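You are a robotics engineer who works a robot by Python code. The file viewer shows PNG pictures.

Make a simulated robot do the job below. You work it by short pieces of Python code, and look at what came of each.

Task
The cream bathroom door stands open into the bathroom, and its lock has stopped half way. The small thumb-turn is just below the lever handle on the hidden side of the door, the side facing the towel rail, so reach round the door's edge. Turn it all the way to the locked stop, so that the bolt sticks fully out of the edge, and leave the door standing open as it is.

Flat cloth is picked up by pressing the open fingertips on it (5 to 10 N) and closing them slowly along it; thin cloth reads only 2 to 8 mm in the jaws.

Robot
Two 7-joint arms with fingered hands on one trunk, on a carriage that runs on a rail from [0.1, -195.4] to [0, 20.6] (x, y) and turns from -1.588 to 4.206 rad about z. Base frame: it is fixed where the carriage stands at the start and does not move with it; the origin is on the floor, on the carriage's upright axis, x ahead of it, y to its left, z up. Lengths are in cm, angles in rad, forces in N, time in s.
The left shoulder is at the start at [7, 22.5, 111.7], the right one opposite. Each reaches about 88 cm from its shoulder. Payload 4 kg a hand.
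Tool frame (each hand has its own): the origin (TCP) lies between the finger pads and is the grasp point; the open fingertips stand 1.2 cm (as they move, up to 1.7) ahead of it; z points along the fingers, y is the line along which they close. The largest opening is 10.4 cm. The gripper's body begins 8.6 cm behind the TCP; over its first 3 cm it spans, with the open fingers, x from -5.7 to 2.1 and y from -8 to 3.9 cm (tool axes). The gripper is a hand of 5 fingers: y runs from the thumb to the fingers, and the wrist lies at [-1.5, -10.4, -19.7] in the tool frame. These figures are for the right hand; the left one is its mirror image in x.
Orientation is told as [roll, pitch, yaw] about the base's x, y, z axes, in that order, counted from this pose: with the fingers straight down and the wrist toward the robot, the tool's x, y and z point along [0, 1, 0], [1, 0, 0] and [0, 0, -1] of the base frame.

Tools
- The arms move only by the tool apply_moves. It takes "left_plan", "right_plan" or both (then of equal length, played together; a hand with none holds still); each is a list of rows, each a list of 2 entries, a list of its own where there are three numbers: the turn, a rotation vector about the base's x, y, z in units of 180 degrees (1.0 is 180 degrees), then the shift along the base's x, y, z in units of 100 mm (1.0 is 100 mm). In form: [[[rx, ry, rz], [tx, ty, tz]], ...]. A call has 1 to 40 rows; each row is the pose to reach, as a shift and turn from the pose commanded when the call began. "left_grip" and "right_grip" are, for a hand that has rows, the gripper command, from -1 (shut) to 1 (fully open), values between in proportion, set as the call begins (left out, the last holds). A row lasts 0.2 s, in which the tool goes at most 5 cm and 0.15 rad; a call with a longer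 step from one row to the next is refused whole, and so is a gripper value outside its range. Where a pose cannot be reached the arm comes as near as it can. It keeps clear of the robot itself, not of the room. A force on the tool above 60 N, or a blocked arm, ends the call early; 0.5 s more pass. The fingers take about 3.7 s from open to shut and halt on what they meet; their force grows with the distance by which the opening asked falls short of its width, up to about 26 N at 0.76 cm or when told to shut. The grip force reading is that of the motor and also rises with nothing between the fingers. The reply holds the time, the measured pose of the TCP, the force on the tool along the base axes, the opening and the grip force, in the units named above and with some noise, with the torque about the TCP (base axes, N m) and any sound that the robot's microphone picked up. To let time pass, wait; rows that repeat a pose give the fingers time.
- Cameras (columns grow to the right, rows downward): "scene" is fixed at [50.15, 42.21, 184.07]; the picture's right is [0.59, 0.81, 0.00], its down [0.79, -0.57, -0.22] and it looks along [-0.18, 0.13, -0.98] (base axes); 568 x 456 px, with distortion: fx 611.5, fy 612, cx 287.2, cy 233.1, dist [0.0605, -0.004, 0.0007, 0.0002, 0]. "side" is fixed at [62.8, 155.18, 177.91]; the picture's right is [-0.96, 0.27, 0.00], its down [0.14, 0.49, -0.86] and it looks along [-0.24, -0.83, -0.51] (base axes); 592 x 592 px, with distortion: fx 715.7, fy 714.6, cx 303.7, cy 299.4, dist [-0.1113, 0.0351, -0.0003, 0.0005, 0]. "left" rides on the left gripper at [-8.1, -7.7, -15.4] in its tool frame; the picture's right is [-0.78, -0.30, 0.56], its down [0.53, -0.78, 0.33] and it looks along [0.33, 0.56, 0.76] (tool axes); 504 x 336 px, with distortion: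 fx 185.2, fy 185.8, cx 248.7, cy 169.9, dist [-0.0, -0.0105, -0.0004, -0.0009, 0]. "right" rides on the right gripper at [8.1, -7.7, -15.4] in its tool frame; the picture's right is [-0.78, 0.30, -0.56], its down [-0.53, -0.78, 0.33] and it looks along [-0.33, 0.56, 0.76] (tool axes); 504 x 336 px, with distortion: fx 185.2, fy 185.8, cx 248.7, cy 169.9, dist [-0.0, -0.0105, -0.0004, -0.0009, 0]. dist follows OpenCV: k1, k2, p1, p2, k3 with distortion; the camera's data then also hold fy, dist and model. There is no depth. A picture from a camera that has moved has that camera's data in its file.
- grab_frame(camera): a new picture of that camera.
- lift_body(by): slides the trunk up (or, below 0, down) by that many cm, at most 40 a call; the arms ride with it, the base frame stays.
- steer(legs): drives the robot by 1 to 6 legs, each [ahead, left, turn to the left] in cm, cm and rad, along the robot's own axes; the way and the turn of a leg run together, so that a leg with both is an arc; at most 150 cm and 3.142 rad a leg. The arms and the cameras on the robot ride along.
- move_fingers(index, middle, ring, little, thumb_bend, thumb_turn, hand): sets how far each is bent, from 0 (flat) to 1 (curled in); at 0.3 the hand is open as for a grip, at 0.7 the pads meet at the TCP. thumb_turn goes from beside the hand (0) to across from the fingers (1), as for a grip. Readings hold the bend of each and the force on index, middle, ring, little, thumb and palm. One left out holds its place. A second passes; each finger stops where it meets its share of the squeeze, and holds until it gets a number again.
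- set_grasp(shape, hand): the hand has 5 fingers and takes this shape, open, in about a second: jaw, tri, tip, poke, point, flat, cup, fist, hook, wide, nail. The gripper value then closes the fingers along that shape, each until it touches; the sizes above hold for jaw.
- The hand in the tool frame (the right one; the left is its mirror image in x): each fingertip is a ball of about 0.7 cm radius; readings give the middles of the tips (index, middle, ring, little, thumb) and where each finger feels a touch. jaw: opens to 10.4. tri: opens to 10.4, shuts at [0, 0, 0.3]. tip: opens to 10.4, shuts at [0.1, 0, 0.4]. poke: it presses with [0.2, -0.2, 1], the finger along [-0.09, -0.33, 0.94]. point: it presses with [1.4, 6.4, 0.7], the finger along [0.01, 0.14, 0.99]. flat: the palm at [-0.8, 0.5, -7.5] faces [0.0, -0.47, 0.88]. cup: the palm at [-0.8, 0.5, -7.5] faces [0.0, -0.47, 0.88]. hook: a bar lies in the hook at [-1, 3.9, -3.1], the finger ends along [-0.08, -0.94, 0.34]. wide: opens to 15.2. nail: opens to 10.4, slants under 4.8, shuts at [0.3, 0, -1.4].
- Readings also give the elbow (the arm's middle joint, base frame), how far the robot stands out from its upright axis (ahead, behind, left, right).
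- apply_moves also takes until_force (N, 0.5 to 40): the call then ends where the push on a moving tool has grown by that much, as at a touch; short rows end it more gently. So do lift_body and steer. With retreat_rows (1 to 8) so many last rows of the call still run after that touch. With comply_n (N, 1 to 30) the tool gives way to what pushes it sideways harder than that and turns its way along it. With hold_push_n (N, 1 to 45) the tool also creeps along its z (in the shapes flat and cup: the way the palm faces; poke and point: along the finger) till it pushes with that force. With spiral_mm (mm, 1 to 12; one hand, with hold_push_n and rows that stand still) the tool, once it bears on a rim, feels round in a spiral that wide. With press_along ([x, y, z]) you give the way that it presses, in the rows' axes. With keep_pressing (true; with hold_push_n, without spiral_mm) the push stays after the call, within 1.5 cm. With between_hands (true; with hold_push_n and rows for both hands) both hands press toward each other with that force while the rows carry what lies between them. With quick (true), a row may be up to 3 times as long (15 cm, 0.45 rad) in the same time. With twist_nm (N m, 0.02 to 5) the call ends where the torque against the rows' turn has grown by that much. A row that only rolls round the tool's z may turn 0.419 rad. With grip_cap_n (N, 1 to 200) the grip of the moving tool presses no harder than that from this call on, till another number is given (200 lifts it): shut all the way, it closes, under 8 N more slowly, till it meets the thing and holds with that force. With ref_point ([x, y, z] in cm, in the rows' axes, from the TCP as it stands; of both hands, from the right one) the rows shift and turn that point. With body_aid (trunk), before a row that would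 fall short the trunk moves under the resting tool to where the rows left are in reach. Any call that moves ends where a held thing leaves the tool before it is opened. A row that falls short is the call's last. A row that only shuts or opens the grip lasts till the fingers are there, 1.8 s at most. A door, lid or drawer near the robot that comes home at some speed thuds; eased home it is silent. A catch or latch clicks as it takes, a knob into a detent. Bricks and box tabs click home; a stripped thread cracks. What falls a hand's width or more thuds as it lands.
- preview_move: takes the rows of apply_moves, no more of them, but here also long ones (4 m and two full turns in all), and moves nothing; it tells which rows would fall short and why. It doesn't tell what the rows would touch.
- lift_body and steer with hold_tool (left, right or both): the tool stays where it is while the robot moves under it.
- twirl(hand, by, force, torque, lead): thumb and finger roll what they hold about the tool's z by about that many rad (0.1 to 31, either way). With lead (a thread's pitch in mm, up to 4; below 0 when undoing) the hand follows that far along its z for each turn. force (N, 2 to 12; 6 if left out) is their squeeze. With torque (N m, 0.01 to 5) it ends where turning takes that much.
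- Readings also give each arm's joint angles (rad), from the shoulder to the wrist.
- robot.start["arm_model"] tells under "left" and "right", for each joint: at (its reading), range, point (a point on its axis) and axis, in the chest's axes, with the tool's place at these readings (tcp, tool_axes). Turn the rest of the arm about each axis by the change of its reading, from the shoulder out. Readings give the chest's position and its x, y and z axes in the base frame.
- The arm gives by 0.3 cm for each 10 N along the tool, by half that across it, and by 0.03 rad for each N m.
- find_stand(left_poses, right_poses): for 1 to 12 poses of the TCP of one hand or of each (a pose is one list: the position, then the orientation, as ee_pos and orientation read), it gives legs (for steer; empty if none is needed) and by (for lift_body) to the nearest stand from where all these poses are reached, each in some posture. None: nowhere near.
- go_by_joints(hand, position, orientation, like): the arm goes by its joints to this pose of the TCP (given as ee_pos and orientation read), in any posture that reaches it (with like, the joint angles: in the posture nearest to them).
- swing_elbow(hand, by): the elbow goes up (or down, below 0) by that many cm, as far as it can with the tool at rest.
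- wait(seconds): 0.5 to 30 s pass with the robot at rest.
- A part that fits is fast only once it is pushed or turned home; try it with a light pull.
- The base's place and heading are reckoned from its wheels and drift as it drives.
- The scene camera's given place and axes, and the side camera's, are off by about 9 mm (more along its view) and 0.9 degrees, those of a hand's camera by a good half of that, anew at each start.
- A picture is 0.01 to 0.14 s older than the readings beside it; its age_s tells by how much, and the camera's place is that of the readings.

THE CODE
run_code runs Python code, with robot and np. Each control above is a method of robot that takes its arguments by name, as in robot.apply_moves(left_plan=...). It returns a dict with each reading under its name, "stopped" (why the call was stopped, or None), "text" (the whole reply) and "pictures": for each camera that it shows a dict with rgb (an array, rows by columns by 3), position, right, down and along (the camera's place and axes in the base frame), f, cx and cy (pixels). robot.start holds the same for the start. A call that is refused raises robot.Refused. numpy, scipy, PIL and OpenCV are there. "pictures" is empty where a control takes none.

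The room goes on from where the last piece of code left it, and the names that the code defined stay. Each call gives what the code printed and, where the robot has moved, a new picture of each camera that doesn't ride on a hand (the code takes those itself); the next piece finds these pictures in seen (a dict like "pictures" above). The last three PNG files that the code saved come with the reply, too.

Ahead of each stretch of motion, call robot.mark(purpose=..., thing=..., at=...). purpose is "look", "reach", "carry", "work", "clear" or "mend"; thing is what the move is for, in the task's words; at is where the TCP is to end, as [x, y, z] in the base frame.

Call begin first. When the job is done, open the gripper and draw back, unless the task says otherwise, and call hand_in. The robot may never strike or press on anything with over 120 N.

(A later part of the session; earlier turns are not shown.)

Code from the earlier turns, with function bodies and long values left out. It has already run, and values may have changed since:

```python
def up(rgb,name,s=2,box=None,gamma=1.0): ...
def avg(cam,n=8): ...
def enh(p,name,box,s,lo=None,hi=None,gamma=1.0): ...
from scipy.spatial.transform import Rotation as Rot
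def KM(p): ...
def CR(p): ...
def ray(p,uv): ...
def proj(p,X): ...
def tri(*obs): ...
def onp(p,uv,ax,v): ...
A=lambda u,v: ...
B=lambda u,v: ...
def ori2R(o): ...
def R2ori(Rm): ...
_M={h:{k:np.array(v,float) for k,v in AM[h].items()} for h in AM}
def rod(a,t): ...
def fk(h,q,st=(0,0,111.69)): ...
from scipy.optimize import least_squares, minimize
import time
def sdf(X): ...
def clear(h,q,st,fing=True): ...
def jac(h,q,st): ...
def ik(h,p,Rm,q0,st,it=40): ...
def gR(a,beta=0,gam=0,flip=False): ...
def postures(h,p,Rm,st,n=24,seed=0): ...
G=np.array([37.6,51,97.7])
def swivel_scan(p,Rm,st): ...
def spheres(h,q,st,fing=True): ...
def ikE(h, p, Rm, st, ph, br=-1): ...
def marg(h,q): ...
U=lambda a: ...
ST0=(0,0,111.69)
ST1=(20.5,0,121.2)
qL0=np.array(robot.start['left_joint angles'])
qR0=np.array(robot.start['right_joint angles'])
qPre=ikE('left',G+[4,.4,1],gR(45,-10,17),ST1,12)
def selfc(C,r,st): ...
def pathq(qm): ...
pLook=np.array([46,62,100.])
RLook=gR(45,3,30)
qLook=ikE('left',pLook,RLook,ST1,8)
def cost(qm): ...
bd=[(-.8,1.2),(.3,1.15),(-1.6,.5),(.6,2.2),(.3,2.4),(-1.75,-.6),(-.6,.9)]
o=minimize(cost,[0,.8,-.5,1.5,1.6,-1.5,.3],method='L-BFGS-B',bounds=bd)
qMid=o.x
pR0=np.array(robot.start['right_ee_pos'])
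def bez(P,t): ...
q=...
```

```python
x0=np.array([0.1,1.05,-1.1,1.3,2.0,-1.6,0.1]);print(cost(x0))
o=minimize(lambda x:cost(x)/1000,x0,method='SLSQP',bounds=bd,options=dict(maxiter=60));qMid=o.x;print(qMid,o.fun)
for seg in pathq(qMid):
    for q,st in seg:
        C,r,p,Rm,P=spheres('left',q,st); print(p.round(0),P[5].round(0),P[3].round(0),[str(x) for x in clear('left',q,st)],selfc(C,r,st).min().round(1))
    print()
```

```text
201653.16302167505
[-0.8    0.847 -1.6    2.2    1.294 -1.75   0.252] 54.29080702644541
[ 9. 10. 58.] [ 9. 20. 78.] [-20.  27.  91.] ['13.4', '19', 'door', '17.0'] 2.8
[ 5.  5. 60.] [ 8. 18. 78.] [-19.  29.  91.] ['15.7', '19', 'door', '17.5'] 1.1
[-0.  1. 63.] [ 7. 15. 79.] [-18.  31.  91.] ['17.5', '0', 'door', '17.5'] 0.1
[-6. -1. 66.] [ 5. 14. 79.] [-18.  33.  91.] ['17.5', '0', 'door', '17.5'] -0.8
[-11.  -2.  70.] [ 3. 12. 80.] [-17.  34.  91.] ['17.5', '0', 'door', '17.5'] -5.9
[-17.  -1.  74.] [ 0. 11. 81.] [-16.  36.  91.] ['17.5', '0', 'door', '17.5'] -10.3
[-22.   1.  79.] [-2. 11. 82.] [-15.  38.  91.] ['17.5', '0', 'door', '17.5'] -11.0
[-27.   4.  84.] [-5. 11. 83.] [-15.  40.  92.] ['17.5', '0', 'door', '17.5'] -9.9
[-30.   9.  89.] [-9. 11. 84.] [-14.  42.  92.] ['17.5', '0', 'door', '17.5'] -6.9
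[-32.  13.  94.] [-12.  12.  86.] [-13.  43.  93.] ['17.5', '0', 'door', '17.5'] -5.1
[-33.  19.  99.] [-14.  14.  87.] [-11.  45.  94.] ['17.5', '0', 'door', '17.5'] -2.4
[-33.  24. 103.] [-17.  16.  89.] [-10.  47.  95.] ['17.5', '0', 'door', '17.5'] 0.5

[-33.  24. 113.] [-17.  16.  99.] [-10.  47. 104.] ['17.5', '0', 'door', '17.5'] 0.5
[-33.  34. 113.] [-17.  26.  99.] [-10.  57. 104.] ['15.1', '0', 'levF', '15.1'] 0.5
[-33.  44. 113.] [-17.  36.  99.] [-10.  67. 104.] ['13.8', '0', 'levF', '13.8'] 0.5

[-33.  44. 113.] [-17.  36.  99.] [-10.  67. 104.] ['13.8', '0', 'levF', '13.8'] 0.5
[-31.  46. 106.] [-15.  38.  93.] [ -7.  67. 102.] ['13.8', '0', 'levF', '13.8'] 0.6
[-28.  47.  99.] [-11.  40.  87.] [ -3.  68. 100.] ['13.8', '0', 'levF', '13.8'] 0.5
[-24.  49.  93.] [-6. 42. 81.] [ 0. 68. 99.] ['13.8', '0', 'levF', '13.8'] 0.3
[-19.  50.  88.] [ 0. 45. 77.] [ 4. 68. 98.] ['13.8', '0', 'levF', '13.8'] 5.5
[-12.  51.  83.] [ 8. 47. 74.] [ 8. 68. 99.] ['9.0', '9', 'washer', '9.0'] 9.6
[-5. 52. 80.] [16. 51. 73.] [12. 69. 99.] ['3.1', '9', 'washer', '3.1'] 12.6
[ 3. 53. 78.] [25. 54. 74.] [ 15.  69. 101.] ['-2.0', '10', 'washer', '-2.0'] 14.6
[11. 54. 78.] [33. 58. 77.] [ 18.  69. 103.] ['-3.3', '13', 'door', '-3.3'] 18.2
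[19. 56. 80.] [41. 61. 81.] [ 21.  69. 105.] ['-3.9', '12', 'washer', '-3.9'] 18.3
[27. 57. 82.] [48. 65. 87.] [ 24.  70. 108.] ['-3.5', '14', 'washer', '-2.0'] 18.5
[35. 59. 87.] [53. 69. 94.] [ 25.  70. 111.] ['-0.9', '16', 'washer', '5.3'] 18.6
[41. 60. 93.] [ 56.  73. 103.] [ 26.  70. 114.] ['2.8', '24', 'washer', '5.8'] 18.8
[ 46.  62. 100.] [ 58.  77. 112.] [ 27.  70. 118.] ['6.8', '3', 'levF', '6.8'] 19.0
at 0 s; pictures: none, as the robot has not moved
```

```python
def show(qm):
  for seg in pathq(qm):
    for q,st in seg:
        C,r,p,Rm,P=spheres('left',q,st); print(p.round(0),P[5].round(0),P[3].round(0),C[19].round(0),[str(x) for x in clear('left',q,st)],selfc(C,r,st).min().round(1),(C[:,1]+r).max().round(0))
    print()
show(x0)
x1=np.array([-0.1,1.1,-1.4,1.2,2.2,-1.7,0.0]);print(cost(x1));show(x1)
```

```text
[ 9. 10. 58.] [ 9. 20. 78.] [-20.  27.  91.] [15. 11. 76.] ['13.4', '19', 'door', '17.0'] 2.8 34.0
[ 8.  7. 58.] [10. 20. 76.] [-17.  30.  89.] [15. 10. 75.] ['13.3', '19', 'door', '15.5'] 4.0 36.0
[ 6.  5. 57.] [12. 19. 74.] [-14.  32.  87.] [15.  9. 74.] ['13.4', '19', 'door', '14.2'] 5.7 39.0
[ 4.  5. 57.] [13. 19. 72.] [-11.  35.  86.] [15.  9. 73.] ['12.8', '13', 'door', '12.8'] 7.7 41.0
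[ 3.  6. 57.] [14. 20. 70.] [-8. 37. 85.] [15. 10. 71.] ['11.5', '13', 'door', '11.5'] 7.8 44.0
[ 1.  9. 57.] [16. 22. 68.] [-5. 39. 85.] [15. 11. 70.] ['10.2', '13', 'door', '10.2'] 7.0 46.0
[ 1. 12. 57.] [17. 24. 66.] [-2. 42. 85.] [16. 14. 69.] ['8.6', '13', 'door', '8.6'] 7.5 48.0
[ 1. 16. 58.] [19. 27. 65.] [ 1. 44. 86.] [18. 17. 68.] ['7.0', '13', 'door', '7.0'] 9.0 50.0
[ 2. 20. 59.] [21. 31. 64.] [ 4. 46. 87.] [19. 21. 67.] ['5.2', '13', 'door', '5.2'] 11.9 52.0
[ 4. 24. 60.] [23. 36. 64.] [ 6. 48. 89.] [22. 25. 67.] ['3.3', '13', 'door', '3.3'] 16.0 54.0
[ 6. 29. 61.] [25. 41. 65.] [ 8. 50. 91.] [24. 31. 67.] ['1.4', '13', 'door', '1.4'] 18.7 55.0
[ 9. 33. 63.] [26. 47. 66.] [10. 51. 93.] [27. 36. 69.] ['-0.3', '13', 'door', '-0.3'] 19.7 57.0

[ 9. 33. 73.] [26. 47. 76.] [ 10.  51. 103.] [27. 36. 78.] ['-0.3', '13', 'door', '-0.3'] 19.7 57.0
[ 9. 43. 73.] [26. 57. 76.] [ 10.  61. 103.] [27. 46. 78.] ['-0.2', '13', 'door', '-0.2'] 19.7 67.0
[ 9. 53. 73.] [26. 67. 76.] [ 10.  72. 103.] [27. 57. 78.] ['-9.3', '13', 'washer', '-9.3'] 19.7 77.0

[ 9. 53. 73.] [26. 67. 76.] [ 10.  72. 103.] [27. 57. 78.] ['-9.3', '13', 'washer', '-9.3'] 19.7 77.0
[12. 54. 73.] [30. 68. 77.] [ 12.  71. 103.] [30. 57. 79.] ['-9.9', '13', 'washer', '-9.9'] 19.6 77.0
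[16. 55. 74.] [33. 68. 78.] [ 13.  71. 103.] [33. 58. 81.] ['-10.5', '13', 'washer', '-10.5'] 19.5 77.0
[19. 55. 75.] [36. 69. 80.] [ 15.  71. 104.] [36. 59. 83.] ['-9.1', '13', 'washer', '-9.1'] 19.5 77.0
[23. 56. 77.] [39. 70. 82.] [ 17.  71. 105.] [39. 59. 85.] ['-7.9', '14', 'washer', '-7.1'] 19.4 77.0
[26. 56. 78.] [42. 71. 84.] [ 18.  71. 106.] [42. 60. 87.] ['-6.7', '14', 'washer', '-4.8'] 19.4 77.0
[29. 57. 80.] [45. 71. 87.] [ 20.  71. 107.] [45. 61. 90.] ['-5.8', '15', 'washer', '-2.3'] 19.3 77.0
[32. 58. 82.] [48. 72. 90.] [ 21.  71. 108.] [47. 62. 93.] ['-3.9', '16', 'washer', '0.6'] 19.2 77.0
[35. 58. 85.] [50. 73. 93.] [ 23.  71. 109.] [49. 63. 96.] ['-3.2', '16', 'washer', '3.7'] 19.2 78.0
[38. 59. 87.] [52. 74. 96.] [ 24.  71. 111.] [ 51.  63. 100.] ['-2.2', '18', 'washer', '6.2'] 19.1 79.0
[40. 60. 90.] [ 54.  74. 100.] [ 25.  71. 112.] [ 53.  64. 103.] ['0.8', '17', 'washer', '6.0'] 19.1 79.0
[42. 60. 93.] [ 56.  75. 103.] [ 26.  70. 114.] [ 54.  65. 107.] ['2.8', '24', 'washer', '6.1'] 19.0 80.0
[44. 61. 96.] [ 57.  76. 107.] [ 27.  70. 116.] [ 55.  66. 111.] ['5.4', '24', 'washer', '6.4'] 19.0 81.0
[ 46.  62. 100.] [ 58.  77. 112.] [ 27.  70. 118.] [ 56.  67. 115.] ['6.8', '3', 'levF', '6.8'] 19.0 82.0

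179773.98317060593
[ 9. 10. 58.] [ 9. 20. 78.] [-20.  27.  91.] [15. 11. 76.] ['13.4', '19', 'door', '17.0'] 2.8 34.0
[ 5.  6. 58.] [ 9. 19. 76.] [-18.  30.  89.] [13.  9. 75.] ['14.7', '19', 'door', '16.6'] 4.0 36.0
[ 1.  4. 58.] [ 9. 18. 73.] [-15.  32.  88.] [12.  7. 74.] ['16.4', '19', 'door', '16.6'] 5.7 39.0
[-3.  3. 59.] [ 9. 18. 71.] [-13.  35.  87.] [10.  7. 72.] ['16.9', '13', 'door', '16.9'] 2.3 41.0
[-7.  5. 59.] [ 8. 19. 68.] [-10.  37.  86.] [ 8.  8. 71.] ['17.5', '0', 'door', '17.5'] -1.2 44.0
[-10.   8.  60.] [ 8. 20. 66.] [-8. 40. 86.] [ 7. 10. 69.] ['17.5', '0', 'door', '17.5'] -3.5 46.0
[-12.  13.  61.] [ 7. 23. 64.] [-5. 42. 87.] [ 6. 13. 67.] ['14.7', '24', 'wc', '17.5'] -1.3 48.0
[-13.  17.  63.] [ 7. 27. 62.] [-2. 45. 87.] [ 5. 17. 66.] ['12.0', '24', 'wc', '17.5'] 3.3 50.0
[-13.  22.  64.] [ 7. 32. 61.] [-0. 47. 89.] [ 6. 22. 65.] ['12.1', '24', 'wc', '17.5'] 8.3 52.0
[-12.  27.  66.] [ 7. 38. 60.] [ 2. 49. 90.] [ 7. 27. 64.] ['13.8', '26', 'wc', '17.0'] 13.4 54.0
[-11.  32.  68.] [ 7. 44. 61.] [ 4. 50. 92.] [ 8. 34. 64.] ['15.9', '6', 'washer', '15.9'] 18.4 56.0
[-8. 37. 69.] [ 7. 51. 63.] [ 6. 52. 95.] [10. 40. 65.] ['12.9', '13', 'washer', '12.9'] 20.1 58.0

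[-8. 37. 79.] [ 7. 51. 72.] [  6.  52. 104.] [10. 40. 74.] ['12.9', '13', 'washer', '12.9'] 20.1 58.0
[-8. 47. 79.] [ 7. 61. 72.] [  6.  62. 104.] [10. 50. 74.] ['8.3', '13', 'washer', '8.3'] 20.1 68.0
[-8. 57. 79.] [ 7. 71. 72.] [  6.  72. 104.] [10. 61. 74.] ['8.1', '13', 'washer', '8.1'] 20.1 78.0

[-8. 57. 79.] [ 7. 71. 72.] [  6.  72. 104.] [10. 61. 74.] ['8.1', '13', 'washer', '8.1'] 20.1 78.0
[-4. 57. 77.] [12. 72. 72.] [  8.  72. 104.] [15. 61. 75.] ['3.0', '13', 'washer', '3.0'] 20.1 78.0
[ 1. 58. 77.] [18. 72. 73.] [ 10.  72. 104.] [20. 62. 75.] ['-2.1', '13', 'washer', '-2.1'] 20.0 78.0
[ 6. 58. 76.] [23. 73. 74.] [ 12.  72. 104.] [24. 62. 77.] ['-7.2', '13', 'washer', '-7.2'] 19.9 78.0
[11. 59. 76.] [28. 73. 75.] [ 14.  72. 104.] [29. 63. 79.] ['-12.1', '13', 'washer', '-12.1'] 19.8 78.0
[16. 59. 77.] [32. 74. 78.] [ 16.  72. 105.] [34. 63. 81.] ['-11.5', '14', 'washer', '-11.3'] 19.7 79.0
[20. 59. 78.] [37. 74. 80.] [ 18.  71. 106.] [38. 64. 84.] ['-9.6', '14', 'washer', '-8.6'] 19.6 79.0
[25. 60. 80.] [41. 74. 84.] [ 19.  71. 107.] [42. 64. 87.] ['-8.1', '15', 'washer', '-5.4'] 19.5 79.0
[29. 60. 82.] [45. 75. 87.] [ 21.  71. 108.] [45. 65. 91.] ['-6.4', '16', 'washer', '-1.6'] 19.4 80.0
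[33. 60. 85.] [49. 75. 92.] [ 23.  71. 110.] [48. 65. 96.] ['-4.0', '18', 'washer', '2.5'] 19.3 80.0
[37. 61. 88.] [52. 76. 96.] [ 24.  71. 112.] [ 51.  66. 100.] ['-1.9', '17', 'washer', '6.3'] 19.2 81.0
[40. 61. 92.] [ 54.  76. 101.] [ 25.  71. 113.] [ 53.  66. 105.] ['1.3', '24', 'washer', '6.2'] 19.1 81.0
[43. 62. 96.] [ 56.  77. 106.] [ 26.  70. 116.] [ 55.  67. 110.] ['4.5', '24', 'washer', '6.4'] 19.0 82.0
[ 46.  62. 100.] [ 58.  77. 112.] [ 27.  70. 118.] [ 56.  67. 115.] ['6.8', '3', 'levF', '6.8'] 19.0 82.0
at 0 s; pictures: none, as the robot has not moved
```

```python
bd=[(-.9,1.6),(.3,2.3),(-2.0,1.5),(.4,2.25),(.3,2.5),(-1.75,-.4),(-1.0,1.2)]
sols=[]
for x0 in ([1,2.1,-1.6,2,2.2,-1.5,.5],[-.8,.9,.6,2.0,1.8,-1.4,0],[0,1.2,0,.6,2,-1.5,0],[0,1.5,-.2,1,2,-1.5,0]):
    o=minimize(lambda x:np.log(cost(x))*.3,np.array(x0,float),method='SLSQP',bounds=bd,options=dict(maxiter=50)); print(o.x,cost(o.x)); sols.append((cost(o.x),o.x))
sols.sort(key=lambda s:s[0]); show(sols[0][1])
```

```text
[ 0.987  2.3   -2.     2.25   2.5   -1.75  -1.   ] 821.6046403748892
[-0.871  0.483  1.5    1.698  2.5   -1.467  1.2  ] 1979.9394132331397
[ 0.885  2.132  1.428  0.831  2.5   -0.62   1.2  ] 39959.334364026676
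[ 0.987  2.3   -2.     2.25   2.5   -1.75  -1.   ] 821.6042253090156
[ 9. 10. 58.] [ 9. 20. 78.] [-20.  27.  91.] [15. 11. 76.] ['13.4', '19', 'door', '17.0'] 2.8 34.0
[10.  6. 61.] [13. 19. 79.] [-15.  33.  88.] [15.  9. 79.] ['11.6', '17', 'door', '13.1'] 1.5 40.0
[ 9.  6. 63.] [16. 19. 79.] [-9. 39. 86.] [14.  9. 81.] ['10.4', '13', 'door', '10.4'] 0.0 45.0
[ 6. 10. 64.] [18. 20. 80.] [-3. 44. 87.] [12. 11. 82.] ['8.5', '13', 'door', '8.5'] -1.2 50.0
[ 4. 16. 66.] [19. 23. 81.] [ 3. 49. 90.] [11. 16. 83.] ['7.0', '13', 'door', '7.0'] -2.1 55.0
[ 3. 24. 68.] [20. 27. 82.] [ 7. 52. 95.] [12. 21. 85.] ['5.7', '13', 'door', '5.7'] 3.3 58.0
[ 2. 31. 73.] [21. 32. 83.] [  9.  55. 102.] [13. 27. 88.] ['4.8', '13', 'door', '4.8'] 9.0 60.0
[ 0. 36. 79.] [21. 37. 86.] [  9.  56. 108.] [13. 32. 92.] ['4.7', '13', 'door', '4.7'] 14.3 62.0
[-1. 38. 84.] [20. 42. 89.] [  6.  56. 114.] [14. 37. 96.] ['5.8', '13', 'door', '5.8'] 16.4 62.0
[-3. 38. 90.] [18. 47. 93.] [  1.  55. 119.] [ 13.  41. 100.] ['8.5', '13', 'door', '8.5'] 16.7 61.0
[-4. 36. 94.] [13. 50. 96.] [ -5.  53. 122.] [ 10.  44. 104.] ['12.8', '13', 'door', '12.8'] 14.8 58.0
[-4. 32. 97.] [ 8. 51. 97.] [-11.  49. 123.] [  5.  46. 106.] ['16.0', '13', 'levF', '16.0'] 11.3 56.0

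[ -4.  32. 106.] [  8.  51. 107.] [-11.  49. 132.] [  5.  46. 116.] ['12.3', '13', 'levF', '12.3'] 11.3 56.0
[ -4.  42. 106.] [  8.  61. 107.] [-11.  59. 132.] [  5.  56. 116.] ['14.4', '13', 'levF', '14.4'] 11.3 66.0
[ -4.  53. 106.] [  8.  72. 107.] [-11.  70. 132.] [  5.  67. 116.] ['13.8', '0', 'levF', '13.8'] 11.3 77.0

[ -4.  53. 106.] [  8.  72. 107.] [-11.  70. 132.] [  5.  67. 116.] ['13.8', '0', 'levF', '13.8'] 11.3 77.0
[ -2.  56. 104.] [ 11.  74. 105.] [ -9.  72. 130.] [  8.  69. 114.] ['13.8', '0', 'levF', '13.8'] 14.5 79.0
[  1.  58. 102.] [ 14.  76. 104.] [ -7.  73. 128.] [ 11.  70. 113.] ['13.8', '0', 'levF', '13.8'] 17.5 81.0
[  4.  61. 100.] [ 18.  78. 103.] [ -4.  75. 126.] [ 15.  72. 111.] ['13.6', '18', 'washer', '13.8'] 20.1 83.0
[ 7. 63. 99.] [ 22.  80. 103.] [ -1.  76. 125.] [ 19.  73. 110.] ['10.4', '18', 'washer', '13.6'] 22.2 85.0
[11. 65. 97.] [ 26.  81. 102.] [  2.  77. 123.] [ 23.  74. 110.] ['8.1', '18', 'washer', '13.4'] 22.6 86.0
[15. 66. 96.] [ 30.  82. 102.] [  5.  77. 122.] [ 27.  74. 109.] ['5.9', '24', 'washer', '13.5'] 22.9 87.0
[20. 67. 96.] [ 34.  82. 103.] [  8.  77. 120.] [ 31.  74. 109.] ['4.9', '24', 'washer', '13.8'] 22.9 87.0
[24. 67. 96.] [ 39.  82. 104.] [ 11.  77. 119.] [ 36.  74. 110.] ['4.6', '24', 'washer', '13.8'] 22.7 87.0
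[29. 67. 96.] [ 43.  82. 105.] [ 15.  76. 119.] [ 40.  73. 110.] ['4.7', '24', 'washer', '12.6'] 22.4 87.0
[34. 66. 96.] [ 47.  81. 106.] [ 18.  75. 118.] [ 44.  72. 111.] ['5.2', '24', 'washer', '11.3'] 21.8 86.0
[38. 65. 97.] [ 51.  80. 108.] [ 21.  74. 118.] [ 48.  71. 112.] ['6.0', '24', 'washer', '10.1'] 21.0 85.0
[42. 64. 98.] [ 54.  79. 110.] [ 24.  72. 118.] [ 52.  69. 114.] ['7.3', '24', 'washer', '8.4'] 20.0 84.0
[ 46.  62. 100.] [ 58.  77. 112.] [ 27.  70. 118.] [ 56.  67. 115.] ['6.8', '3', 'levF', '6.8'] 19.0 82.0
at 0 s; pictures: none, as the robot has not moved
```

```python
def slerp(Ra,Rb,t): return Rot.from_rotvec(Rot.from_matrix(Rb@Ra.T).as_rotvec()*t).as_matrix()@Ra
def swiv(h,q,st):
    p,Rm,P,_=fk(h,q,st);S,E,W=P[1],P[3],P[5];s=1 if h=='left' else -1
    w=(W-S)/np.linalg.norm(W-S);e1=s*np.cross([0,0,1],w);e1/=np.linalg.norm(e1);e2=s*np.cross(w,e1); return round(np.degrees(np.arctan2((E-S)@e2,(E-S)@e1)))
def sim(h,poses,q,st,every=3,fing=True):
    for i,(p,Rm) in enumerate(poses):
        q,e=ik(h,p,Rm,q,st)
        if i%every==0 or i==len(poses)-1:
            C,r,_,_,P=spheres(h,q,st,fing); print(p.round(0),q.round(2),'E',P[3].round(0),'W',P[5].round(0),swiv(h,q,st),' '.join(str(x) for x in clear(h,q,st,fing)),selfc(C,r,st).min().round(1),round(e,1))
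    return q
pL0=np.array(robot.start['left_ee_pos']);RL0=ori2R(robot.start['left_orientation'])
print(np.degrees(Rot.from_matrix(RLook@RL0.T).magnitude()))
pMid=np.array([13,46,87.]);RMid=slerp(RL0,RLook,.35)
path1=[(bez([pL0,[11,30,64],pMid],t),slerp(RL0,RMid,t)) for t in np.linspace(0,1,19)]
q=sim('left',path1,qL0,ST0)
p1=pMid+[0,20.5,9.5]
path2=[(bez([p1,[38,70,101],pLook],t),slerp(RMid,RLook,t)) for t in np.linspace(0,1,19)]
q=sim('left',path2,q,ST1)
for ph in (-40,-20,0,15): print(ph,ikE('left',pMid,RMid,ST0,ph))
```

```text
53.8675826111309
[ 9. 10. 58.] [-0.97  0.14 -0.16  2.19  0.31 -1.09  0.73] E [-20.  27.  91.] W [ 9. 20. 78.] -124 13.4 19 door 17.0 2.8 0.0
[10. 16. 61.] [-0.99  0.33  0.    2.25  0.59 -1.13  0.67] E [-19.  34.  92.] W [10. 28. 80.] -17 12.5 19 door 15.7 3.2 0.0
[10. 23. 64.] [-1.05  0.5   0.21  2.27  0.89 -1.16  0.59] E [-18.  39.  95.] W [12. 35. 83.] -1 11.6 19 door 14.4 7.3 0.0
[11. 29. 68.] [-1.14  0.63  0.46  2.26  1.2  -1.21  0.47] E [-17.  43.  99.] W [13. 41. 87.] 4 10.8 19 door 13.1 13.6 0.0
[12. 35. 74.] [-1.15  0.64  0.74  2.22  1.44 -1.42  0.32] E [-17.  44. 100.] W [14. 48. 92.] -2 9.9 19 door 11.8 15.3 0.0
[12. 41. 80.] [-1.15  0.7   0.99  2.13  1.64 -1.64  0.24] E [-15.  46. 101.] W [16. 54. 98.] -7 9.0 19 door 10.2 16.4 0.0
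[13. 46. 87.] [-1.15  0.81  1.23  1.99  1.82 -1.86  0.19] E [-13.  48. 102.] W [ 17.  60. 104.] -12 4.2 19 levF 7.1 18.0 0.0
[13. 66. 96.] [-1.15  0.81  1.22  1.99  1.82 -1.86  0.19] E [-13.  69. 112.] W [ 17.  80. 114.] -12 7.0 24 washer 13.8 18.0 0.0
[21. 67. 98.] [-1.06  1.08  1.09  1.82  1.92 -1.82  0.21] E [ -5.  74. 113.] W [ 26.  82. 114.] -10 7.0 24 washer 13.8 21.0 0.0
[28. 68. 99.] [-1.    1.35  0.92  1.62  2.07 -1.74  0.13] E [  3.  77. 117.] W [ 34.  82. 114.] -1 7.9 24 washer 13.8 22.6 0.0
[ 34.  67. 100.] [-1.03  1.64  0.78  1.41  2.3  -1.66 -0.03] E [ 11.  77. 122.] W [ 42.  82. 114.] 13 8.3 22 door 13.8 22.8 0.0
[ 39.  66. 100.] [-1.15  1.89  0.71  1.21  2.52 -1.66 -0.2 ] E [ 19.  75. 125.] W [ 48.  81. 114.] 26 8.1 22 door 12.5 21.6 0.0
[ 43.  64. 100.] [-1.15  2.18  0.42  1.01  2.86 -1.68 -0.44] E [ 26.  70. 128.] W [ 53.  80. 114.] 47 7.5 4 door 7.5 19.0 1.1
[ 46.  62. 100.] [-1.15  2.29  0.52  0.87  2.86 -1.77 -0.49] E [ 29.  68. 129.] W [ 58.  77. 120.] 44 4.6 4 door 4.6 17.7 7.9
-40 [-0.658  0.659  1.172  1.994  1.599 -2.266  0.253]
-20 [-1.007  0.767  1.199  1.994  1.757 -1.967  0.215]
0 [-1.4    0.861  1.283  1.994  1.915 -1.677  0.134]
15 [-1.729  0.911  1.387  1.994  2.048 -1.47   0.044]
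at 0 s; pictures: none, as the robot has not moved
```

```python
ST1=(20.5,0,124.7)
pPre=G+[4,1,1];RPre=gR(45,-10,17);qPre=ikE('left',pPre,RPre,ST1,12);print(qPre)
def pathq(x):
    qm,qw=x[:7],x[7:]
    return [(qL0+(qm-qL0)*t,ST0) for t in np.linspace(0,1,7)],[(qm,(y,0,ST1[2])) for y in (0,10,20.5)],[(qm+(qw-qm)*t,ST1) for t in np.linspace(0,1,12)],[(qw+(qPre-qw)*t,ST1) for t in np.linspace(0,.8,5)]
def cost(x):
    c=0
    for seg in pathq(x):
        pp=[]
        for q,st in seg:
            C,r,p,Rm,P=spheres('left',q,st); D=(sdf(C)-r[:,None]).min(1)
            c+=5*(np.maximum(6.5-D,0)**2).sum()+2*(np.maximum(1-selfc(C,r,st),0)**2).sum()+5*(np.maximum(C[:,1]+r-100,0)**2).sum(); pp.append(np.r_[p,P[5]])
        d=np.diff(pp,axis=0); c+=np.linalg.norm(d[:,:3],axis=1).sum()+.5*np.linalg.norm(d[:,3:],axis=1).sum()
    return c+6*(np.linalg.norm(x[:7]-qL0)+np.linalg.norm(x[:7]-x[7:])+1.3*np.linalg.norm(x[7:]-qPre))
bd=[(-1,1.6),(.2,1.4),(-2.0,1.5),(.4,2.25),(.3,2.5),(-1.75,-.4),(-1.0,1.2)]+[(.7,1.6),(.8,1.35),(-2.0,-.7),(.5,1.6),(1.8,2.6),(-1.85,-.6),(-1.0,1.0)]
t0=time.time()
o=minimize(lambda x:np.log(cost(x)),np.array([-.8,.7,1.0,1.8,1.6,-1.0,.2, 1.1,1.2,-1.3,.9,2.3,-1.2,-.1]),method='SLSQP',bounds=bd,options=dict(maxiter=80)); print(o.x,cost(o.x),time.time()-t0)
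xo=o.x; show(xo)
```

```text
[ 1.427  0.955 -1.765  1.276  2.276 -1.733 -0.137]
[-0.619  0.2    1.5    1.592  2.006 -1.75   0.417  0.7    1.092 -0.7    1.066  2.388 -1.222  0.171] 274.2483005632759 4.280786752700806
[ 9. 10. 58.] [ 9. 20. 78.] [-20.  27.  91.] [15. 11. 76.] ['13.4', '19', 'door', '17.0'] 2.8 34.0
[10. 18. 57.] [11. 29. 76.] [-18.  28.  89.] [18. 21. 74.] ['10.4', '19', 'door', '15.2'] 5.7 35.0
[12. 26. 58.] [11. 38. 76.] [-17.  29.  88.] [20. 32. 74.] ['8.6', '19', 'door', '14.9'] 6.2 43.0
[15. 33. 61.] [10. 47. 78.] [-16.  29.  87.] [19. 42. 77.] ['8.9', '19', 'door', '14.3'] 6.7 52.0
[17. 41. 67.] [ 6. 55. 81.] [-14.  30.  86.] [16. 52. 83.] ['9.2', '19', 'washer', '11.9'] 7.1 60.0
[16. 47. 76.] [ 0. 60. 85.] [-13.  31.  86.] [10. 59. 89.] ['6.9', '17', 'washer', '15.7'] 7.5 65.0
[13. 53. 85.] [-7. 63. 88.] [-12.  31.  85.] [ 0. 63. 96.] ['6.2', '25', 'washer', '17.5'] 7.7 68.0

[13. 53. 98.] [ -7.  63. 101.] [-12.  31.  98.] [  0.  63. 109.] ['10.7', '26', 'washer', '17.5'] 7.7 68.0
[13. 63. 98.] [ -7.  73. 101.] [-12.  41.  98.] [  0.  73. 109.] ['8.7', '24', 'washer', '16.9'] 7.7 78.0
[13. 73. 98.] [ -7.  83. 101.] [-12.  52.  98.] [  0.  83. 109.] ['8.7', '24', 'washer', '15.6'] 7.7 88.0

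[13. 73. 98.] [ -7.  83. 101.] [-12.  52.  98.] [  0.  83. 109.] ['8.7', '24', 'washer', '15.6'] 7.7 88.0
[21. 72. 98.] [ 2. 85. 97.] [-8. 54. 96.] [  9.  84. 106.] ['6.8', '18', 'washer', '15.6'] 9.3 90.0
[28. 70. 98.] [12. 85. 96.] [-4. 57. 95.] [ 18.  84. 105.] ['6.4', '18', 'washer', '9.5'] 10.7 90.0
[35. 67. 99.] [21. 84. 95.] [ 1. 59. 95.] [ 26.  82. 105.] ['6.4', '13', 'washer', '6.4'] 12.1 89.0
[ 40.  64. 101.] [29. 82. 96.] [ 5. 61. 96.] [ 33.  80. 106.] ['6.2', '27', 'door', '7.3'] 13.4 87.0
[ 45.  61. 102.] [35. 80. 98.] [ 8. 63. 97.] [ 39.  78. 108.] ['6.4', '27', 'door', '8.4'] 14.6 85.0
[ 48.  58. 103.] [ 41.  78. 100.] [12. 65. 99.] [ 44.  75. 109.] ['7.7', '27', 'levH', '10.0'] 15.7 83.0
[ 51.  56. 103.] [ 45.  77. 102.] [ 14.  67. 101.] [ 48.  73. 111.] ['8.1', '27', 'levH', '9.5'] 16.8 82.0
[ 53.  55. 103.] [ 47.  76. 103.] [ 16.  68. 104.] [ 51.  71. 112.] ['8.7', '3', 'levF', '8.7'] 17.7 81.0
[ 55.  55. 103.] [ 49.  77. 105.] [ 18.  70. 107.] [ 53.  71. 113.] ['8.5', '3', 'levF', '8.5'] 18.6 82.0
[ 56.  57. 102.] [ 50.  78. 107.] [ 19.  71. 110.] [ 54.  71. 114.] ['8.9', '3', 'levF', '8.9'] 19.5 83.0
[ 57.  60. 101.] [ 50.  80. 108.] [ 19.  73. 113.] [ 55.  73. 115.] ['9.9', '3', 'levF', '9.9'] 20.2 85.0

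[ 57.  60. 101.] [ 50.  80. 108.] [ 19.  73. 113.] [ 55.  73. 115.] ['9.9', '3', 'levF', '9.9'] 20.2 85.0
[ 54.  55. 100.] [ 53.  75. 109.] [ 21.  72. 114.] [ 56.  67. 114.] ['9.0', '3', 'levF', '9.0'] 19.9 80.0
[51. 52. 99.] [ 55.  71. 109.] [ 23.  71. 115.] [ 56.  62. 114.] ['8.4', '3', 'levF', '8.4'] 19.5 77.0
[48. 50. 98.] [ 56.  67. 110.] [ 25.  71. 117.] [ 55.  57. 114.] ['8.1', '3', 'levF', '8.1'] 19.2 76.0
[45. 50. 98.] [ 57.  64. 110.] [ 27.  70. 119.] [ 54.  54. 114.] ['5.9', '27', 'door', '7.0'] 18.9 75.0
at 0 s; pictures: none, as the robot has not moved
```

```python
def rows(poses,p0,Rm0):
    return [[(Rot.from_matrix(Rm@Rm0.T).as_rotvec()/np.pi).tolist(),((np.array(p)-p0)/10).tolist()] for p,Rm in poses]
def ease(n): t=np.arange(1,n+1)/n; return .35*t+.65*(3*t*t-2*t**3)
def steps(poses,p0,Rm0):
    ps=[(p0,Rm0)]+list(poses)
    return max(np.linalg.norm(a[0]-b[0]) for a,b in zip(ps,ps[1:])),max(Rot.from_matrix(a[1]@b[1].T).magnitude() for a,b in zip(ps,ps[1:]))
_,RMid,_,_=fk('left',xo[:7],ST0); pMid=np.array([13,50,86.])
print(R2ori(RMid),RMid.T,np.degrees(Rot.from_matrix(RMid@RL0.T).magnitude()),np.degrees(Rot.from_matrix(RMid@RPre.T).magnitude()))
n=20
pathL=[(bez([pL0,[14,34,62],pMid],t),slerp(RL0,RMid,t)) for t in ease(n)]
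RR0=ori2R(robot.start['right_orientation'])
pathR=[(bez([pR0,pR0+[-4,-15,0],[22,-70,97]],t),ori2R([0,0,-.9*t])) for t in ease(n)]
qm=sim('left',pathL,qL0,ST0); qr=sim('right',pathR,qR0,ST0); print(clear('right',qr,ST1))
print(steps(pathL,pL0,RL0),steps(pathR,pR0,RR0))
print(robot.preview_move(left_plan=rows(pathL,pL0,RL0),right_plan=rows(pathR,pR0,RR0))['text'])
o=minimize(lambda x:np.log(cost(np.r_[qm,x])),xo[7:],method='SLSQP',bounds=bd[7:],options=dict(maxiter=80)); print(o.x,np.exp(o.fun)); show(np.r_[qm,o.x])
```

```text
[-1.576  0.383  0.618] [[-0.302 -0.221 -0.927]
 [ 0.756  0.538 -0.374]
 [ 0.581 -0.814  0.005]] 76.10852213512464 119.09259323089121
[ 9. 11. 59.] [-0.98  0.17 -0.13  2.19  0.37 -1.06  0.72] E [-20.  28.  91.] W [ 9. 22. 78.] -101 13.5 19 door 17.3 3.8 0.0
[10. 16. 60.] [-1.06  0.31  0.03  2.18  0.7  -0.87  0.64] E [-20.  33.  94.] W [ 7. 29. 78.] 14 14.3 19 door 17.5 4.9 0.0
[11. 24. 62.] [-1.15  0.35  0.29  2.1   1.29 -0.76  0.28] E [-21.  35.  97.] W [ 5. 37. 79.] 18 12.8 25 door 17.5 9.7 1.1
[12. 32. 67.] [-1.15  0.24  0.61  1.97  1.77 -0.99 -0.01] E [-22.  32.  97.] W [ 1. 46. 80.] 8 13.3 25 door 17.5 8.0 0.0
[13. 39. 73.] [-1.14  0.24  0.82  1.84  2.1  -1.15 -0.06] E [-22.  32.  97.] W [-2. 53. 82.] 3 13.5 25 door 17.5 8.3 0.0
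[13. 45. 80.] [-1.13  0.26  0.98  1.75  2.33 -1.26  0.  ] E [-22.  33.  97.] W [-5. 57. 85.] -2 10.2 17 washer 17.5 8.7 0.0
[13. 49. 85.] [-1.14  0.27  1.08  1.72  2.48 -1.29  0.09] E [-22.  33.  97.] W [-7. 60. 88.] -5 8.4 25 washer 17.5 8.9 0.0
[13. 50. 86.] [-1.14  0.27  1.1   1.71  2.5  -1.3   0.11] E [-22.  33.  97.] W [-7. 60. 88.] -5 7.9 25 washer 17.5 9.0 0.0
[ 62. -43. 103.] [ 1.44  1.12 -1.03  1.49  1.26 -1.37  0.33] E [ 23. -52. 111.] W [ 52. -45. 123.] -21 -4.7 19 wallR 2.7 20.4 0.0
[ 61. -47. 103.] [ 1.43  1.19 -1.03  1.51  1.24 -1.37  0.38] E [ 21. -53. 111.] W [ 50. -47. 123.] -20 -2.0 19 wallR 5.0 21.0 0.0
[ 57. -52. 103.] [ 1.39  1.32 -1.03  1.57  1.22 -1.37  0.48] E [ 17. -55. 111.] W [ 46. -50. 123.] -17 1.9 19 wallR 8.2 22.0 0.0
[ 50. -57. 102.] [ 1.34  1.55 -1.04  1.69  1.24 -1.33  0.59] E [ 10. -56. 112.] W [ 40. -54. 122.] -12 6.6 19 wallR 11.8 22.9 0.0
[ 41. -62. 100.] [ 1.3   1.84 -1.12  1.82  1.3  -1.22  0.68] E [  0. -56. 114.] W [ 32. -57. 120.] -4 10.1 22 table 15.3 22.5 0.0
[ 31. -67.  99.] [ 1.31  2.11 -1.25  1.9   1.34 -1.1   0.68] E [ -8. -53. 116.] W [ 23. -60. 118.] 2 15.6 19 wallR 17.5 20.6 0.0
[ 24. -69.  97.] [ 1.35  2.3  -1.35  1.92  1.37 -1.02  0.62] E [-13. -49. 117.] W [ 16. -62. 117.] 5 17.5 0 door 17.5 18.6 0.0
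[ 22. -70.  97.] [ 1.36  2.33 -1.37  1.92  1.37 -1.01  0.61] E [-14. -49. 117.] W [ 14. -63. 117.] 5 17.5 0 door 17.5 18.1 0.0
(np.float64(5.8), 19, 'wallR', np.float64(13.4))
(np.float64(3.259677311965863), 0.08778695393186148) (np.float64(3.708120048454022), 0.059478750000000066)
every row is in reach
left fingertips at the last pose, as now bent (base frame): [[17.7, 53.0, 84.3], [17.3, 52.5, 82.7], [16.6, 52.5, 81.1], [14.8, 53.6, 79.8], [8.6, 46.6, 88.2]]
right fingertips at the last pose, as now bent (base frame): [[26.1, -74.2, 96.7], [24.8, -75.3, 96.6], [23.5, -76.4, 97.0], [22.2, -77.2, 98.9], [18.4, -65.4, 96.8]]
[ 1.028  1.35  -0.7    1.429  2.6   -0.6    1.   ] 349.8266586153401
[ 9. 10. 58.] [ 9. 20. 78.] [-20.  27.  91.] [15. 11. 76.] ['13.4', '19', 'door', '17.0'] 2.8 34.0
[ 7. 14. 58.] [ 8. 27. 76.] [-20.  28.  92.] [15. 19. 75.] ['13.6', '19', 'door', '17.5'] 5.9 35.0
[ 7. 19. 59.] [ 6. 34. 75.] [-20.  29.  93.] [14. 27. 75.] ['14.1', '19', 'door', '17.5'] 6.5 39.0
[ 9. 25. 63.] [ 4. 42. 76.] [-21.  30.  94.] [13. 36. 77.] ['15.3', '19', 'door', '17.5'] 7.2 47.0
[11. 33. 68.] [ 1. 49. 79.] [-21.  31.  95.] [10. 46. 82.] ['15.3', '25', 'door', '17.5'] 7.8 54.0
[13. 41. 76.] [-3. 55. 83.] [-22.  32.  96.] [ 6. 54. 88.] ['13.4', '17', 'washer', '17.5'] 8.4 60.0
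[13. 50. 86.] [-7. 60. 88.] [-22.  33.  97.] [ 1. 60. 96.] ['7.9', '25', 'washer', '17.5'] 9.0 65.0

[13. 50. 99.] [ -7.  60. 101.] [-22.  33. 110.] [  1.  60. 109.] ['12.4', '26', 'washer', '17.5'] 9.0 65.0
[13. 60. 99.] [ -7.  70. 101.] [-22.  43. 110.] [  1.  70. 109.] ['9.3', '24', 'washer', '16.9'] 9.0 75.0
[13. 71. 99.] [ -7.  81. 101.] [-22.  54. 110.] [  1.  81. 109.] ['9.3', '24', 'washer', '15.6'] 9.0 86.0

[13. 71. 99.] [ -7.  81. 101.] [-22.  54. 110.] [  1.  81. 109.] ['9.3', '24', 'washer', '15.6'] 9.0 86.0
[22. 69. 98.] [ 2. 80. 96.] [-17.  57. 105.] [  9.  81. 105.] ['6.2', '18', 'washer', '15.6'] 10.8 85.0
[30. 66. 98.] [12. 79. 94.] [-12.  60. 102.] [ 18.  81. 103.] ['5.7', '18', 'washer', '8.3'] 12.4 84.0
[ 38.  64. 101.] [21. 78. 95.] [ -6.  62. 100.] [ 27.  79. 104.] ['5.5', '27', 'door', '5.6'] 14.0 83.0
[ 44.  61. 104.] [30. 76. 97.] [-0. 65. 99.] [ 35.  77. 106.] ['6.0', '27', 'door', '7.9'] 15.5 81.0
[ 50.  58. 108.] [ 36.  74. 101.] [  5.  67. 100.] [ 42.  76. 110.] ['6.3', '27', 'levH', '11.6'] 16.8 79.0
[ 54.  56. 113.] [ 42.  73. 105.] [ 10.  69. 103.] [ 48.  74. 114.] ['9.1', '27', 'levH', '12.0'] 18.0 78.0
[ 58.  55. 117.] [ 45.  73. 111.] [ 14.  71. 106.] [ 51.  73. 120.] ['10.9', '3', 'levF', '10.9'] 19.2 78.0
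[ 60.  55. 122.] [ 47.  73. 116.] [ 16.  72. 110.] [ 54.  73. 125.] ['10.0', '25', 'towel', '10.6'] 20.1 78.0
[ 62.  57. 126.] [ 48.  74. 122.] [ 17.  74. 114.] [ 55.  74. 130.] ['8.3', '25', 'towel', '11.5'] 21.0 80.0
[ 63.  60. 131.] [ 48.  75. 127.] [ 17.  75. 118.] [ 54.  76. 135.] ['7.4', '24', 'towel', '12.8'] 21.7 81.0
[ 63.  64. 136.] [ 46.  78. 131.] [ 15.  76. 122.] [ 52.  79. 140.] ['7.5', '24', 'towel', '14.1'] 22.2 83.0

[ 63.  64. 136.] [ 46.  78. 131.] [ 15.  76. 122.] [ 52.  79. 140.] ['7.5', '24', 'towel', '14.1'] 22.2 83.0
[ 63.  57. 125.] [ 49.  75. 126.] [ 18.  75. 121.] [ 56.  72. 134.] ['7.7', '25', 'towel', '13.0'] 21.7 81.0
[ 59.  51. 115.] [ 52.  71. 122.] [ 21.  74. 120.] [ 58.  65. 128.] ['10.2', '25', 'towel', '11.8'] 21.1 79.0
[ 53.  48. 107.] [ 55.  68. 118.] [ 23.  73. 120.] [ 57.  58. 122.] ['7.8', '27', 'levH', '10.1'] 20.3 78.0
[ 47.  49. 101.] [ 56.  64. 114.] [ 26.  71. 120.] [ 55.  54. 118.] ['5.7', '21', 'levH', '8.2'] 19.4 76.0
at 0 s; pictures: scene, side
```

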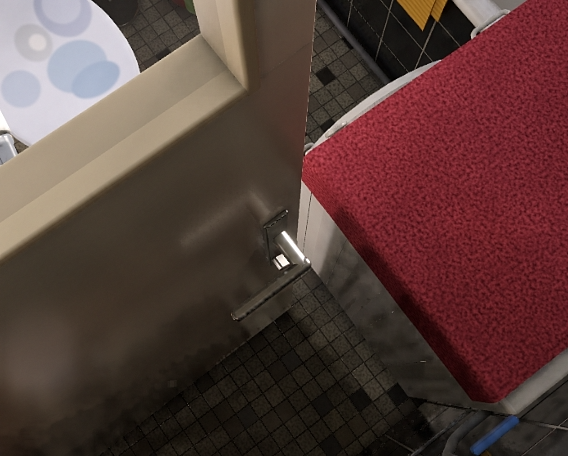

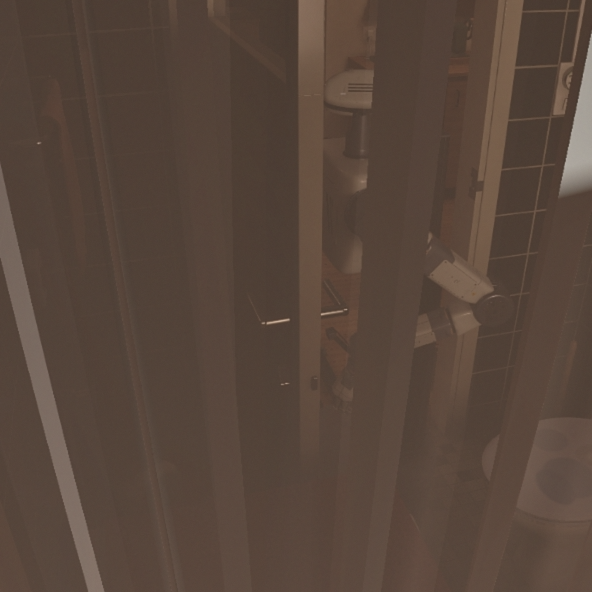

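```python
def rd(r,h='left'):
    print('t',r['time'],'stopped',r['stopped'])
    for k in ('ee_pos','orientation','ft_force','ft_torque','opening','finger_force','finger forces','bend','fingertips','joint angles','elbow'):
        print('  ',k,r.get(h+'_'+k))
    print('  ',r.get('robot x, y, heading'),r.get('chest position'),{k:v for k,v in r.items() if 'sound' in k or 'touch' in k or 'hear' in k})
robot.mark(purpose='reach',thing='thumb-turn',at=pMid.tolist())
r=robot.set_grasp(shape='tri',hand='left')
r=robot.apply_moves(left_plan=rows(pathL,pL0,RL0),right_plan=rows(pathR,pR0,RR0),left_grip=-0.4)
print(r['text'])
L1=avg('left',6);R1=avg('right',3)
enh(L1,'l.png',(0,0,504,336),3,0,255,.8);enh(R1,'r.png',(0,0,504,336),2,0,255,.8)
```

```text
time: 5.5
left_ee_pos: [12.84, 49.9, 86.02]
left_orientation: [-1.571, 0.385, 0.617]
left_ft_force: [0.5, 0.3, -0.4]
left_ft_torque: [0.0, 0.02, -0.01]
left_opening: 3.05
left_finger_force: 0.0
left_shape: tri
left_bend: [0.58, 0.58, 0.95, 0.96, 0.59, 1.0]
left_finger forces: [0.1, 0.0, 0.0, 0.1, 0.0, 0.1]
left_fingertips: [[-0.95, 2.29, 0.36], [0.91, 2.33, 0.36], [2.55, -0.69, -5.54], [3.71, -0.78, -6.22], [-0.05, -2.4, 0.33]]
left_joint angles: [-0.956, 0.19, 1.243, 1.716, 2.299, -1.438, 0.264]
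left_elbow: [-19.67, 30.83, 92.31]
right_ee_pos: [22.1, -69.94, 97.11]
right_orientation: [0.002, -0.002, -0.898]
right_ft_force: [0.8, 0.2, -0.3]
right_ft_torque: [0.0, 0.01, 0.01]
right_opening: 10.34
right_finger_force: 0.0
right_shape: jaw
right_bend: [0.3, 0.3, 0.3, 0.3, 0.3, 0.97]
right_finger forces: [0.1, 0.0, 0.1, 0.0, 0.1, 0.0]
right_fingertips: [[0.56, 5.86, 0.27], [-1.09, 5.83, 0.33], [-2.84, 5.95, 0.06], [-4.3, 5.7, -1.95], [0.06, -5.93, 0.18]]
right_joint angles: [1.367, 2.33, -1.37, 1.916, 1.374, -1.012, 0.6]
right_elbow: [-14.46, -48.69, 116.38]
left joints allow a turn about the tool's z of: [1.571, -1.92]
right joints allow a turn about the tool's z of: [3.142, -2.269]
trunk travel left (down, up): [-61.2, 32.8]
robot x, y, heading: [0.12, 0.06, 0.001]
stands out: [27.2, 27.6, 64.8, 217.5]
chest position: [0.12, -0.02, 111.63]
chest axes: [[1.0, 0.0, -0.0001], [0.0, 1.0, 0.0001], [0.0001, -0.0001, 1.0]]
at 5 s; pictures: scene, side, l.png, r.png
```

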